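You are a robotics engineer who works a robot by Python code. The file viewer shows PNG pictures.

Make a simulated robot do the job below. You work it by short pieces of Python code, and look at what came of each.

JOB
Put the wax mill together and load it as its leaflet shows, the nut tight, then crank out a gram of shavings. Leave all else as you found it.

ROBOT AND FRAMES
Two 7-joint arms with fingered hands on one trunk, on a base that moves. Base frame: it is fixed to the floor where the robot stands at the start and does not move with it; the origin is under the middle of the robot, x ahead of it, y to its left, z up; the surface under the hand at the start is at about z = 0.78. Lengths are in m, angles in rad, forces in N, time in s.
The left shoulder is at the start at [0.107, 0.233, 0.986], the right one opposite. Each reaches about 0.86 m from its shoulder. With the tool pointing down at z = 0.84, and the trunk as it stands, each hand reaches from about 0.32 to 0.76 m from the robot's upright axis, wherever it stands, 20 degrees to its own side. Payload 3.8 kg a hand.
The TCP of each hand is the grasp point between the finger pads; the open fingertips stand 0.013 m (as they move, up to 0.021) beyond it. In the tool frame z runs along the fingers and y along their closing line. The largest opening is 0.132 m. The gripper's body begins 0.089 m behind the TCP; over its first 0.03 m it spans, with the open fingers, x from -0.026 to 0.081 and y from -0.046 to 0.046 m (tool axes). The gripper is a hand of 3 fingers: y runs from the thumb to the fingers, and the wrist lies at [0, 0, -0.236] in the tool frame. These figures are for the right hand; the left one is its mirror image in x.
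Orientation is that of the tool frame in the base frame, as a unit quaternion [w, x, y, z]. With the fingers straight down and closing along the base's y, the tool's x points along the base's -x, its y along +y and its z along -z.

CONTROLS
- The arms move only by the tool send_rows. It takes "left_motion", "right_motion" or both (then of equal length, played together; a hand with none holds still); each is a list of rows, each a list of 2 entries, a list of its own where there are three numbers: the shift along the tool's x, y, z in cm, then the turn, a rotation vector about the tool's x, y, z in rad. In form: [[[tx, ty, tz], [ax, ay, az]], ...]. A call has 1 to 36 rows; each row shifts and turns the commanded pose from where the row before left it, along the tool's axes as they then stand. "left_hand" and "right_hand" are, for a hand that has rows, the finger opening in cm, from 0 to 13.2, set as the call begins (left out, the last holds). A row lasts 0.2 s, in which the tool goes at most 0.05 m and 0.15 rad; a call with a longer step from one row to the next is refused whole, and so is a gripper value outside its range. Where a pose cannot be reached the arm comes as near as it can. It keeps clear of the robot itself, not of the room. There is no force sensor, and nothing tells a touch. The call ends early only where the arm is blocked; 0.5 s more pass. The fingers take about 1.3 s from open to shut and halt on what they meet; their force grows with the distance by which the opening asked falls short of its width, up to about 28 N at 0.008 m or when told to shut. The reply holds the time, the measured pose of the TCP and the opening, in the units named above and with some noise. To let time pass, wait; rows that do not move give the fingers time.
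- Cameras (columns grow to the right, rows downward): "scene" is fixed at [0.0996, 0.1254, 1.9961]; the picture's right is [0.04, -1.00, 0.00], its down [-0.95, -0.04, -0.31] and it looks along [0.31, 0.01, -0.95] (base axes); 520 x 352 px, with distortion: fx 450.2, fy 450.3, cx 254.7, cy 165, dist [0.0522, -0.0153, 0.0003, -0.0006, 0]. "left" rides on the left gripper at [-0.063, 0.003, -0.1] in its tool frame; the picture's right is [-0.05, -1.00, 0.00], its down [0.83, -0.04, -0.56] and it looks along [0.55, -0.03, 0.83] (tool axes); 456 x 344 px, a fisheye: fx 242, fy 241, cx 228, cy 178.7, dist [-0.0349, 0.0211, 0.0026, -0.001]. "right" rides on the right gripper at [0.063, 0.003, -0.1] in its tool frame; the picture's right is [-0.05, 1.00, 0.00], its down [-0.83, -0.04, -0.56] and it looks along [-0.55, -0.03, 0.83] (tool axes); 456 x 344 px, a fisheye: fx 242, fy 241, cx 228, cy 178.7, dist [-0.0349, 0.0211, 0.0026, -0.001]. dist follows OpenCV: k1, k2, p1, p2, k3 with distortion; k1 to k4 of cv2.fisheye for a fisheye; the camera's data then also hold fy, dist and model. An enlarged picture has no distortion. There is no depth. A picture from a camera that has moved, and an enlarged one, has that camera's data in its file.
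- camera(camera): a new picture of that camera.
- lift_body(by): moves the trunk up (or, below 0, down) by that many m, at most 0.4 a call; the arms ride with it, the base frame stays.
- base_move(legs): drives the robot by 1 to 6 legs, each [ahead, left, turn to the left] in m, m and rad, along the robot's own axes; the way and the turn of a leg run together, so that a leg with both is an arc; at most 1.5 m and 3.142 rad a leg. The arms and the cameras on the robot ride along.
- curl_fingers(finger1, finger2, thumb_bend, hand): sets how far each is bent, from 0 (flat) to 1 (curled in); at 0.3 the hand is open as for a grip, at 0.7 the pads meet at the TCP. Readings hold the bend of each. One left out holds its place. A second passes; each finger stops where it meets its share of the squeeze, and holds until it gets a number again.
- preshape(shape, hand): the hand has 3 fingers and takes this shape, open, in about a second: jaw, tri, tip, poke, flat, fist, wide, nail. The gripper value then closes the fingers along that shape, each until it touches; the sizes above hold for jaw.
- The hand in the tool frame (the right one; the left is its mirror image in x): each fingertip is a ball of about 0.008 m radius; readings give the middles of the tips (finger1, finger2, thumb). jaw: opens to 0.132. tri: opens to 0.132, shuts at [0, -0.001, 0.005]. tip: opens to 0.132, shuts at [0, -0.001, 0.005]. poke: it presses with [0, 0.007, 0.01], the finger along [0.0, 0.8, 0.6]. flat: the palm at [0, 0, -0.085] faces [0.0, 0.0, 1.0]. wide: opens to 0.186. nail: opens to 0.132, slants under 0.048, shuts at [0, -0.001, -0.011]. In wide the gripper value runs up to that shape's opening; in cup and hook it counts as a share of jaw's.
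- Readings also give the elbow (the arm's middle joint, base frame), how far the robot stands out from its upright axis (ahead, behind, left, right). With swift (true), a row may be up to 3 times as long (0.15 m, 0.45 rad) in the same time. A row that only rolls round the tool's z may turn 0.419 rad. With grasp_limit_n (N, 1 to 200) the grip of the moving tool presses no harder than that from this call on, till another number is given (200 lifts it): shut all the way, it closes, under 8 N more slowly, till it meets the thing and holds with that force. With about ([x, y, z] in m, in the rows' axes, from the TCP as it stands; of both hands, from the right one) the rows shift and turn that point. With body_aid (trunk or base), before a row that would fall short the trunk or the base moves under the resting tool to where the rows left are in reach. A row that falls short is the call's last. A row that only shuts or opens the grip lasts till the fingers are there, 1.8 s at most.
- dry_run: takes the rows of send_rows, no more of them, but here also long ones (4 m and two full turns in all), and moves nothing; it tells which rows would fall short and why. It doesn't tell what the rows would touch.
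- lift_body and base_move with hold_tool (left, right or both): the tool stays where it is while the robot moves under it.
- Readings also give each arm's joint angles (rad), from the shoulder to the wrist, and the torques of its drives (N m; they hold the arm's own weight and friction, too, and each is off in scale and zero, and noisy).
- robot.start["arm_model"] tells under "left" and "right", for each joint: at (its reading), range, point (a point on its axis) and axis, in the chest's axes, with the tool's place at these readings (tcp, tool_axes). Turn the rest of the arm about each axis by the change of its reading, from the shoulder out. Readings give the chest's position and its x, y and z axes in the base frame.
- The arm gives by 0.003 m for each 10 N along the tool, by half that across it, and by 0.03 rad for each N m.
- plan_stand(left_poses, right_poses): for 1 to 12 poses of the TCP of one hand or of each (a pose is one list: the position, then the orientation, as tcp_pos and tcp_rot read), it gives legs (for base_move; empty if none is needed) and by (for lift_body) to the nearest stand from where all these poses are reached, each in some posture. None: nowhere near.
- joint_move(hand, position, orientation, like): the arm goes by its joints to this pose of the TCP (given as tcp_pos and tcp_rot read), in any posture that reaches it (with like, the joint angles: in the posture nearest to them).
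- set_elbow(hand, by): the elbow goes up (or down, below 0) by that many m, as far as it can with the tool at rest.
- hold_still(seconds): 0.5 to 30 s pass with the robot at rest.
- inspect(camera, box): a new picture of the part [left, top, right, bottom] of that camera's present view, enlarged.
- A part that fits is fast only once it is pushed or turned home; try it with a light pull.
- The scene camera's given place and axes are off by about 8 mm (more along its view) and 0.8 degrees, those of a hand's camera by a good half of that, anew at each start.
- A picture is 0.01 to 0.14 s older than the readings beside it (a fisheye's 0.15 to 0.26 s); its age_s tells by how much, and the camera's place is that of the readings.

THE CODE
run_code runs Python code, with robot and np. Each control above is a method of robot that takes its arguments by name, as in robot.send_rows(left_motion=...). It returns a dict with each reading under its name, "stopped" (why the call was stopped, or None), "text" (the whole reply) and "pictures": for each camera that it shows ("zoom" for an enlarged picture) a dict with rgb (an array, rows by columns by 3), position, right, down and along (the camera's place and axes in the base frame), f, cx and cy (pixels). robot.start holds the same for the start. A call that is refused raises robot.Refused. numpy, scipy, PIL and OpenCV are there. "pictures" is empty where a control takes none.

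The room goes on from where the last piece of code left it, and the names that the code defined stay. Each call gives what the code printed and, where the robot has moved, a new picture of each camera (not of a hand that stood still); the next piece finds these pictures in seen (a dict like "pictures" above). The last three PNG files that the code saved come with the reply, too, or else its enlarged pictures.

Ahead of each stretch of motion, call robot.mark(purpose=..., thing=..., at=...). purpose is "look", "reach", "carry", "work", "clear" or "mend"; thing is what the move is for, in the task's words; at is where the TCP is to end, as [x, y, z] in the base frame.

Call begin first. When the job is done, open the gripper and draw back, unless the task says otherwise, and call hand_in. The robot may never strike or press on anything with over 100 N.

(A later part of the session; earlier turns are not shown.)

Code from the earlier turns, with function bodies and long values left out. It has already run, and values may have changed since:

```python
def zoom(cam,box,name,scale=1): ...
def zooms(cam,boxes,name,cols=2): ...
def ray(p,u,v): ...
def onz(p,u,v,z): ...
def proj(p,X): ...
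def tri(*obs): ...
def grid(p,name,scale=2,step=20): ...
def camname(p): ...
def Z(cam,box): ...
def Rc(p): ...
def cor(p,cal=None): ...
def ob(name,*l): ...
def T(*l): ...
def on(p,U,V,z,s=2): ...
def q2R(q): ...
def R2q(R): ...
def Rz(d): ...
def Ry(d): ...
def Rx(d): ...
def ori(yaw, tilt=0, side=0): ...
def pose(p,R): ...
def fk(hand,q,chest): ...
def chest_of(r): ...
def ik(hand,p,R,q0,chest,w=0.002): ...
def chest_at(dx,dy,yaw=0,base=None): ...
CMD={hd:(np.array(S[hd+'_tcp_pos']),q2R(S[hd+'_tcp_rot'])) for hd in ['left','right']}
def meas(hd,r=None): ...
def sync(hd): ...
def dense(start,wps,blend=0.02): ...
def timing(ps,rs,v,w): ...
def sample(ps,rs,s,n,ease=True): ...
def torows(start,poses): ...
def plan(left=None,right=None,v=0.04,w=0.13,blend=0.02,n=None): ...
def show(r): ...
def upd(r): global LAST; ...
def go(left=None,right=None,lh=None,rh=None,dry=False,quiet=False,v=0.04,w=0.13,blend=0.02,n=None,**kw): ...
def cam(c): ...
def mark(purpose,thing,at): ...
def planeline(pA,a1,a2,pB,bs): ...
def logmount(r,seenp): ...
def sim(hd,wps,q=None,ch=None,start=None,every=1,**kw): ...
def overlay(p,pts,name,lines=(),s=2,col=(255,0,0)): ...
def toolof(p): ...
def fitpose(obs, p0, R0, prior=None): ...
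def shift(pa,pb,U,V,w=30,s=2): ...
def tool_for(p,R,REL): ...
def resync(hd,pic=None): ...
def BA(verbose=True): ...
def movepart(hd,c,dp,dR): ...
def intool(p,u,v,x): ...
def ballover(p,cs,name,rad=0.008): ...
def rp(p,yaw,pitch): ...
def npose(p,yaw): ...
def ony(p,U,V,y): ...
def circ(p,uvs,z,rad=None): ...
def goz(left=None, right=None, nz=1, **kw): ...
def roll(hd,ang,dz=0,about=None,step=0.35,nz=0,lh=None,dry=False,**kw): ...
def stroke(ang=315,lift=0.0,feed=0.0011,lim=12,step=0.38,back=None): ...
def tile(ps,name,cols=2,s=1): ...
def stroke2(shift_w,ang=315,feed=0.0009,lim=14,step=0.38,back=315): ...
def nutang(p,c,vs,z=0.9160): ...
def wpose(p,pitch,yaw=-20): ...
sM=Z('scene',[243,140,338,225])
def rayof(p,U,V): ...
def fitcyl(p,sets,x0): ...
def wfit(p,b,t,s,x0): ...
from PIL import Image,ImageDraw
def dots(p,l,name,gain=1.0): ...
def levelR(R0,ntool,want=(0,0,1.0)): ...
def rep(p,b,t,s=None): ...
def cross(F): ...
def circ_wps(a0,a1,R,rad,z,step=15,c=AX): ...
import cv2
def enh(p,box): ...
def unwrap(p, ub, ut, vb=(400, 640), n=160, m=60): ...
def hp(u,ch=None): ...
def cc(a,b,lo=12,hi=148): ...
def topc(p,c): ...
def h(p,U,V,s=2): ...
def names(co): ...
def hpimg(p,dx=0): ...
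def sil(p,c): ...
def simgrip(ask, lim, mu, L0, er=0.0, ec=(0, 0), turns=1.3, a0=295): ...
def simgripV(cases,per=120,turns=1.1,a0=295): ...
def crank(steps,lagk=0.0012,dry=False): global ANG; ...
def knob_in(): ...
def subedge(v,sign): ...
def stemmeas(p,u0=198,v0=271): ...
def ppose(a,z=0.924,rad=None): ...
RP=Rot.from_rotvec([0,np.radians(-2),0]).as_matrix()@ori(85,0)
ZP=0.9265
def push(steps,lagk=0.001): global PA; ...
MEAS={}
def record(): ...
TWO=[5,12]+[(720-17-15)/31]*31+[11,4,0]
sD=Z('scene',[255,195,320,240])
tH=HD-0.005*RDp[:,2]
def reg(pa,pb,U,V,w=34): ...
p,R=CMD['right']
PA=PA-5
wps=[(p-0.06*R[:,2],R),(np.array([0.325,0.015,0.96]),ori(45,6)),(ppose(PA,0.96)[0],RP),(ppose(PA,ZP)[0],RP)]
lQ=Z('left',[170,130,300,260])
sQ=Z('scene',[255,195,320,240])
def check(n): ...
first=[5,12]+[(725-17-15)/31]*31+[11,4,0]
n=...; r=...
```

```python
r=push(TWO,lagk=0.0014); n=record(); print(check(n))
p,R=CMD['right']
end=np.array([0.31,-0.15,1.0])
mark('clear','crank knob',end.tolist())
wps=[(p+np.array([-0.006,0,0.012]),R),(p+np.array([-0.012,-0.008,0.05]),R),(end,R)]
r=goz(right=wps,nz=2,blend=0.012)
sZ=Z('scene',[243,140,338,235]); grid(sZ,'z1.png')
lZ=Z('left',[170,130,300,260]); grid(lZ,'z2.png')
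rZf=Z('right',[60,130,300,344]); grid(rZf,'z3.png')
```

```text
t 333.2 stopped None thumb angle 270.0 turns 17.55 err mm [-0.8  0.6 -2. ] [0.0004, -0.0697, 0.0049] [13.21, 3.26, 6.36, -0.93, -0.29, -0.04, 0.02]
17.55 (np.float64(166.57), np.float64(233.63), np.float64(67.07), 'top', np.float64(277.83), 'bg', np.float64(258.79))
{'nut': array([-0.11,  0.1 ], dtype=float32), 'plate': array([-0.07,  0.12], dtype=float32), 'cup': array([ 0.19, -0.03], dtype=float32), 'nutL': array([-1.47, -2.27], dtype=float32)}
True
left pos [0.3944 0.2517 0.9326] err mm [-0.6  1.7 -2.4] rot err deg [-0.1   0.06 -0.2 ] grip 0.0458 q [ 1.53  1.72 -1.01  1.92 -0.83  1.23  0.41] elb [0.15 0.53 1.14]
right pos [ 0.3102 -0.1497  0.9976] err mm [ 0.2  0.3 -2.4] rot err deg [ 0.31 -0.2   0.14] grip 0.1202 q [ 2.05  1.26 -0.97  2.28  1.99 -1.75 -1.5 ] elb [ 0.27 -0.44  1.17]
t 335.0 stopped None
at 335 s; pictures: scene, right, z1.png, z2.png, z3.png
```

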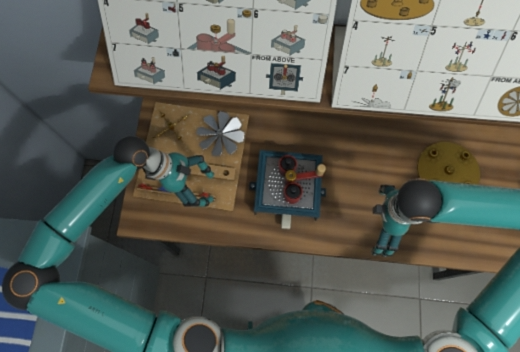

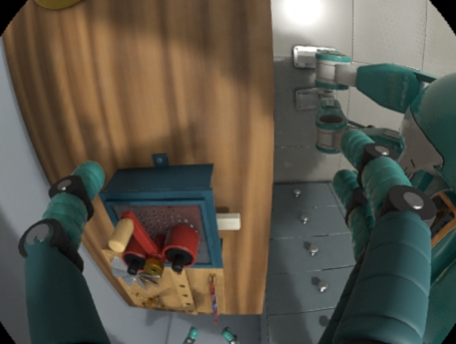

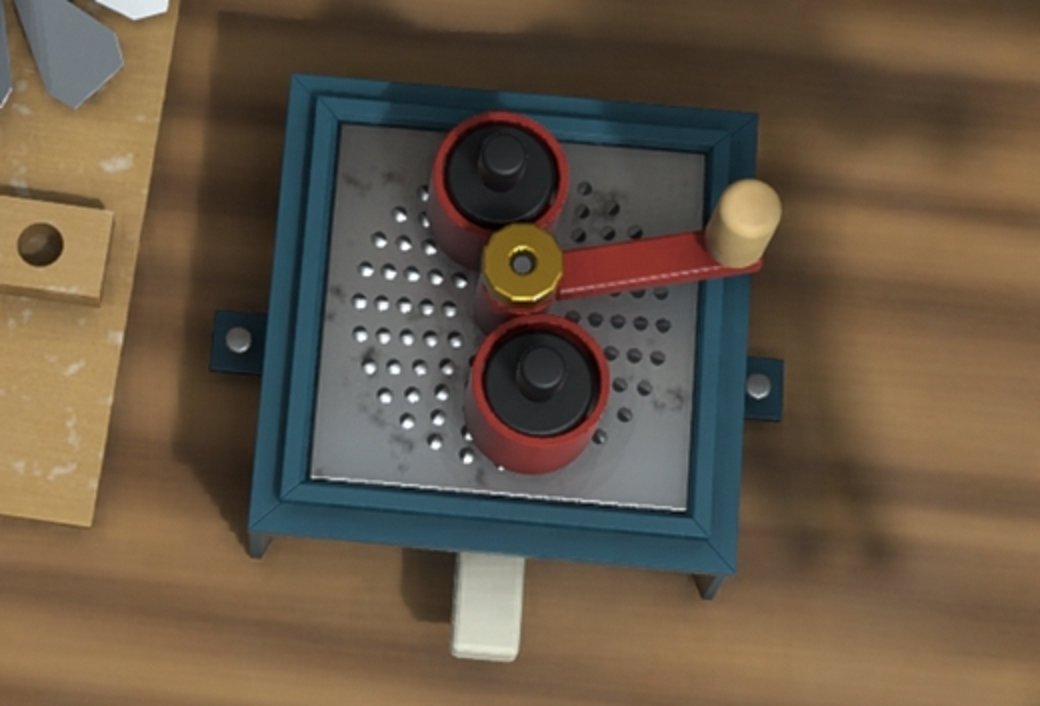

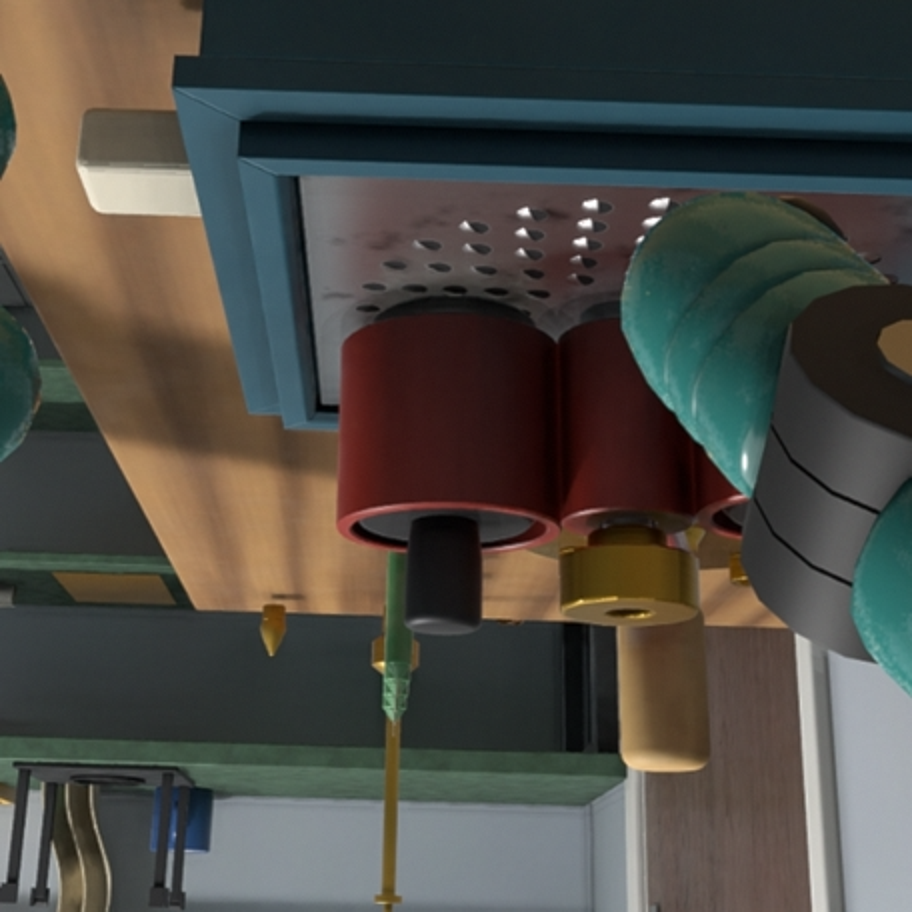

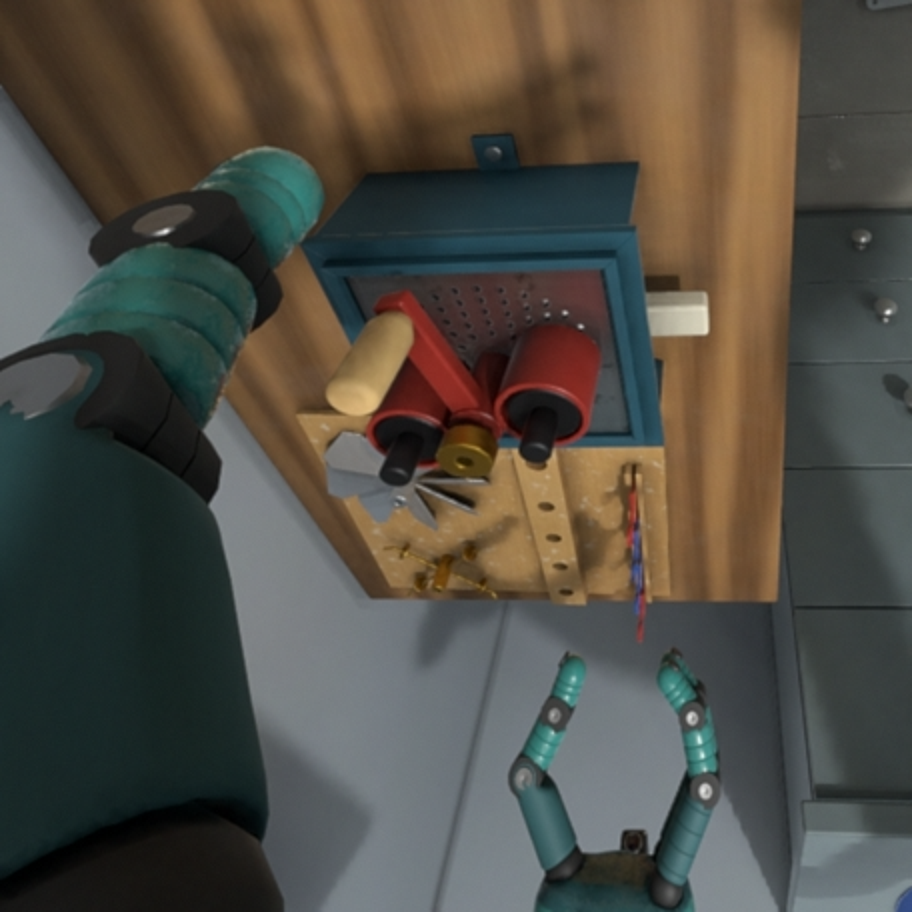

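```python
sZ2=Z('scene',[243,140,338,225])
a=np.asarray(sM['rgb'])[115:185,226:296]; b=np.asarray(sZ2['rgb'])[113:183,226:296]
Image.fromarray(cv2.resize(np.hstack([a,b]),None,fx=7,fy=7,interpolation=cv2.INTER_CUBIC)).save('z1.png')
s0=np.asarray(robot.start['pictures']['scene']['rgb']); s1=np.asarray(cam('scene')['rgb'])
Image.fromarray(np.hstack([s0,s1])).resize((1560,528),Image.LANCZOS).save('z2.png')
lZ2=Z('left',[195,195,271,262]); grid(lZ2,'z3.png')
```

```text
at 335 s; pictures: z1.png, z2.png, z3.png
```

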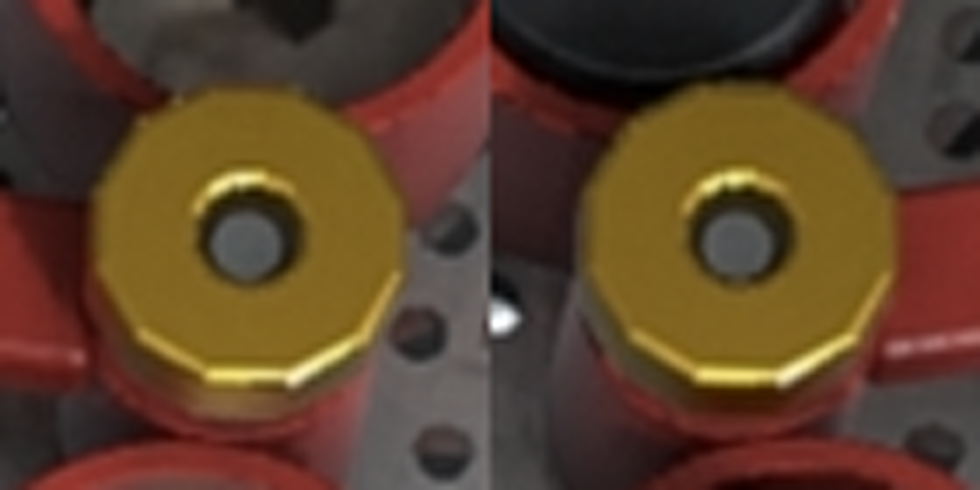

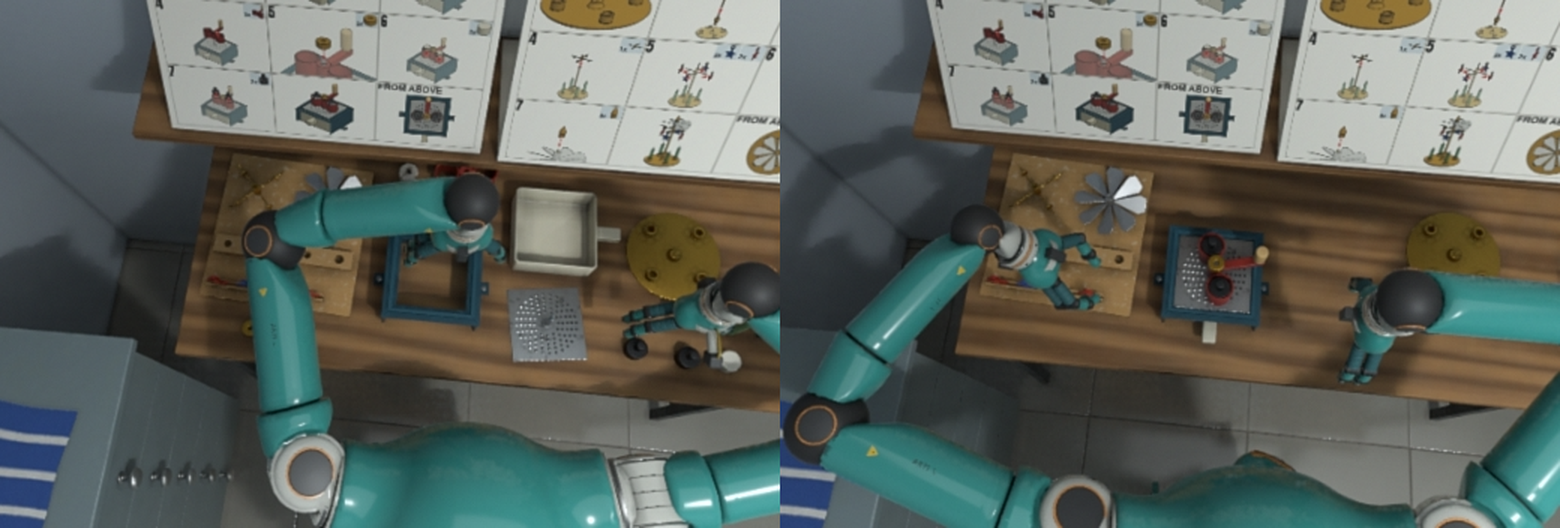

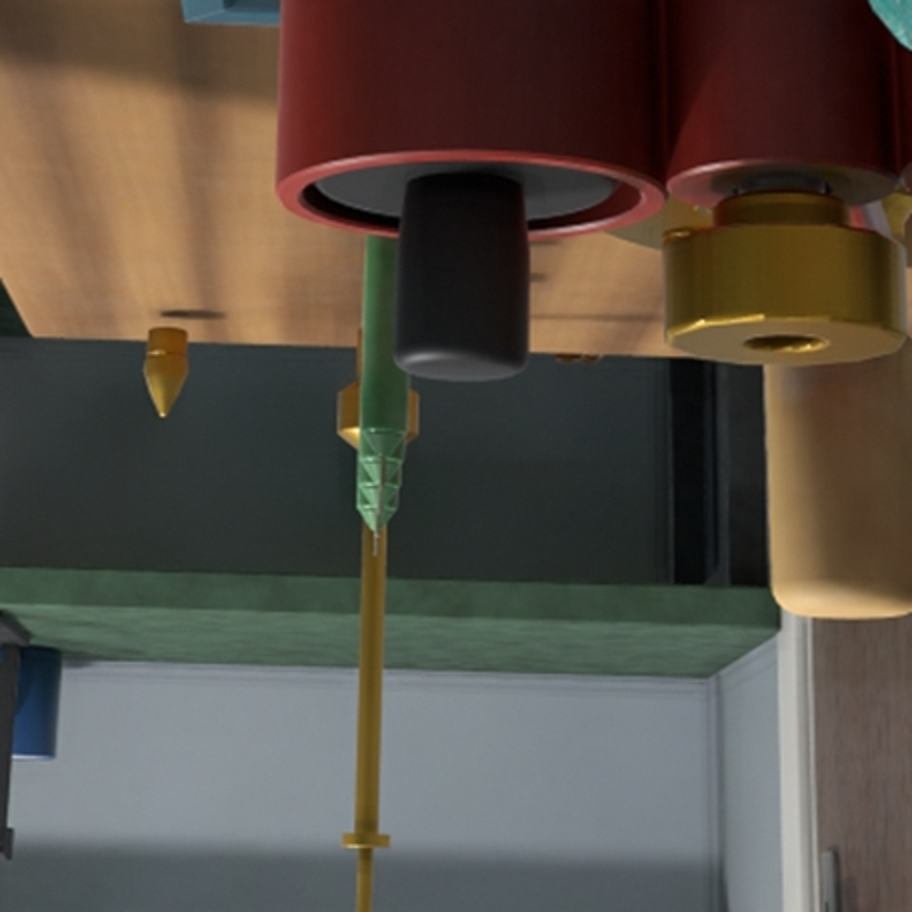

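Request:
hand_in()

```text
Handed in.
```

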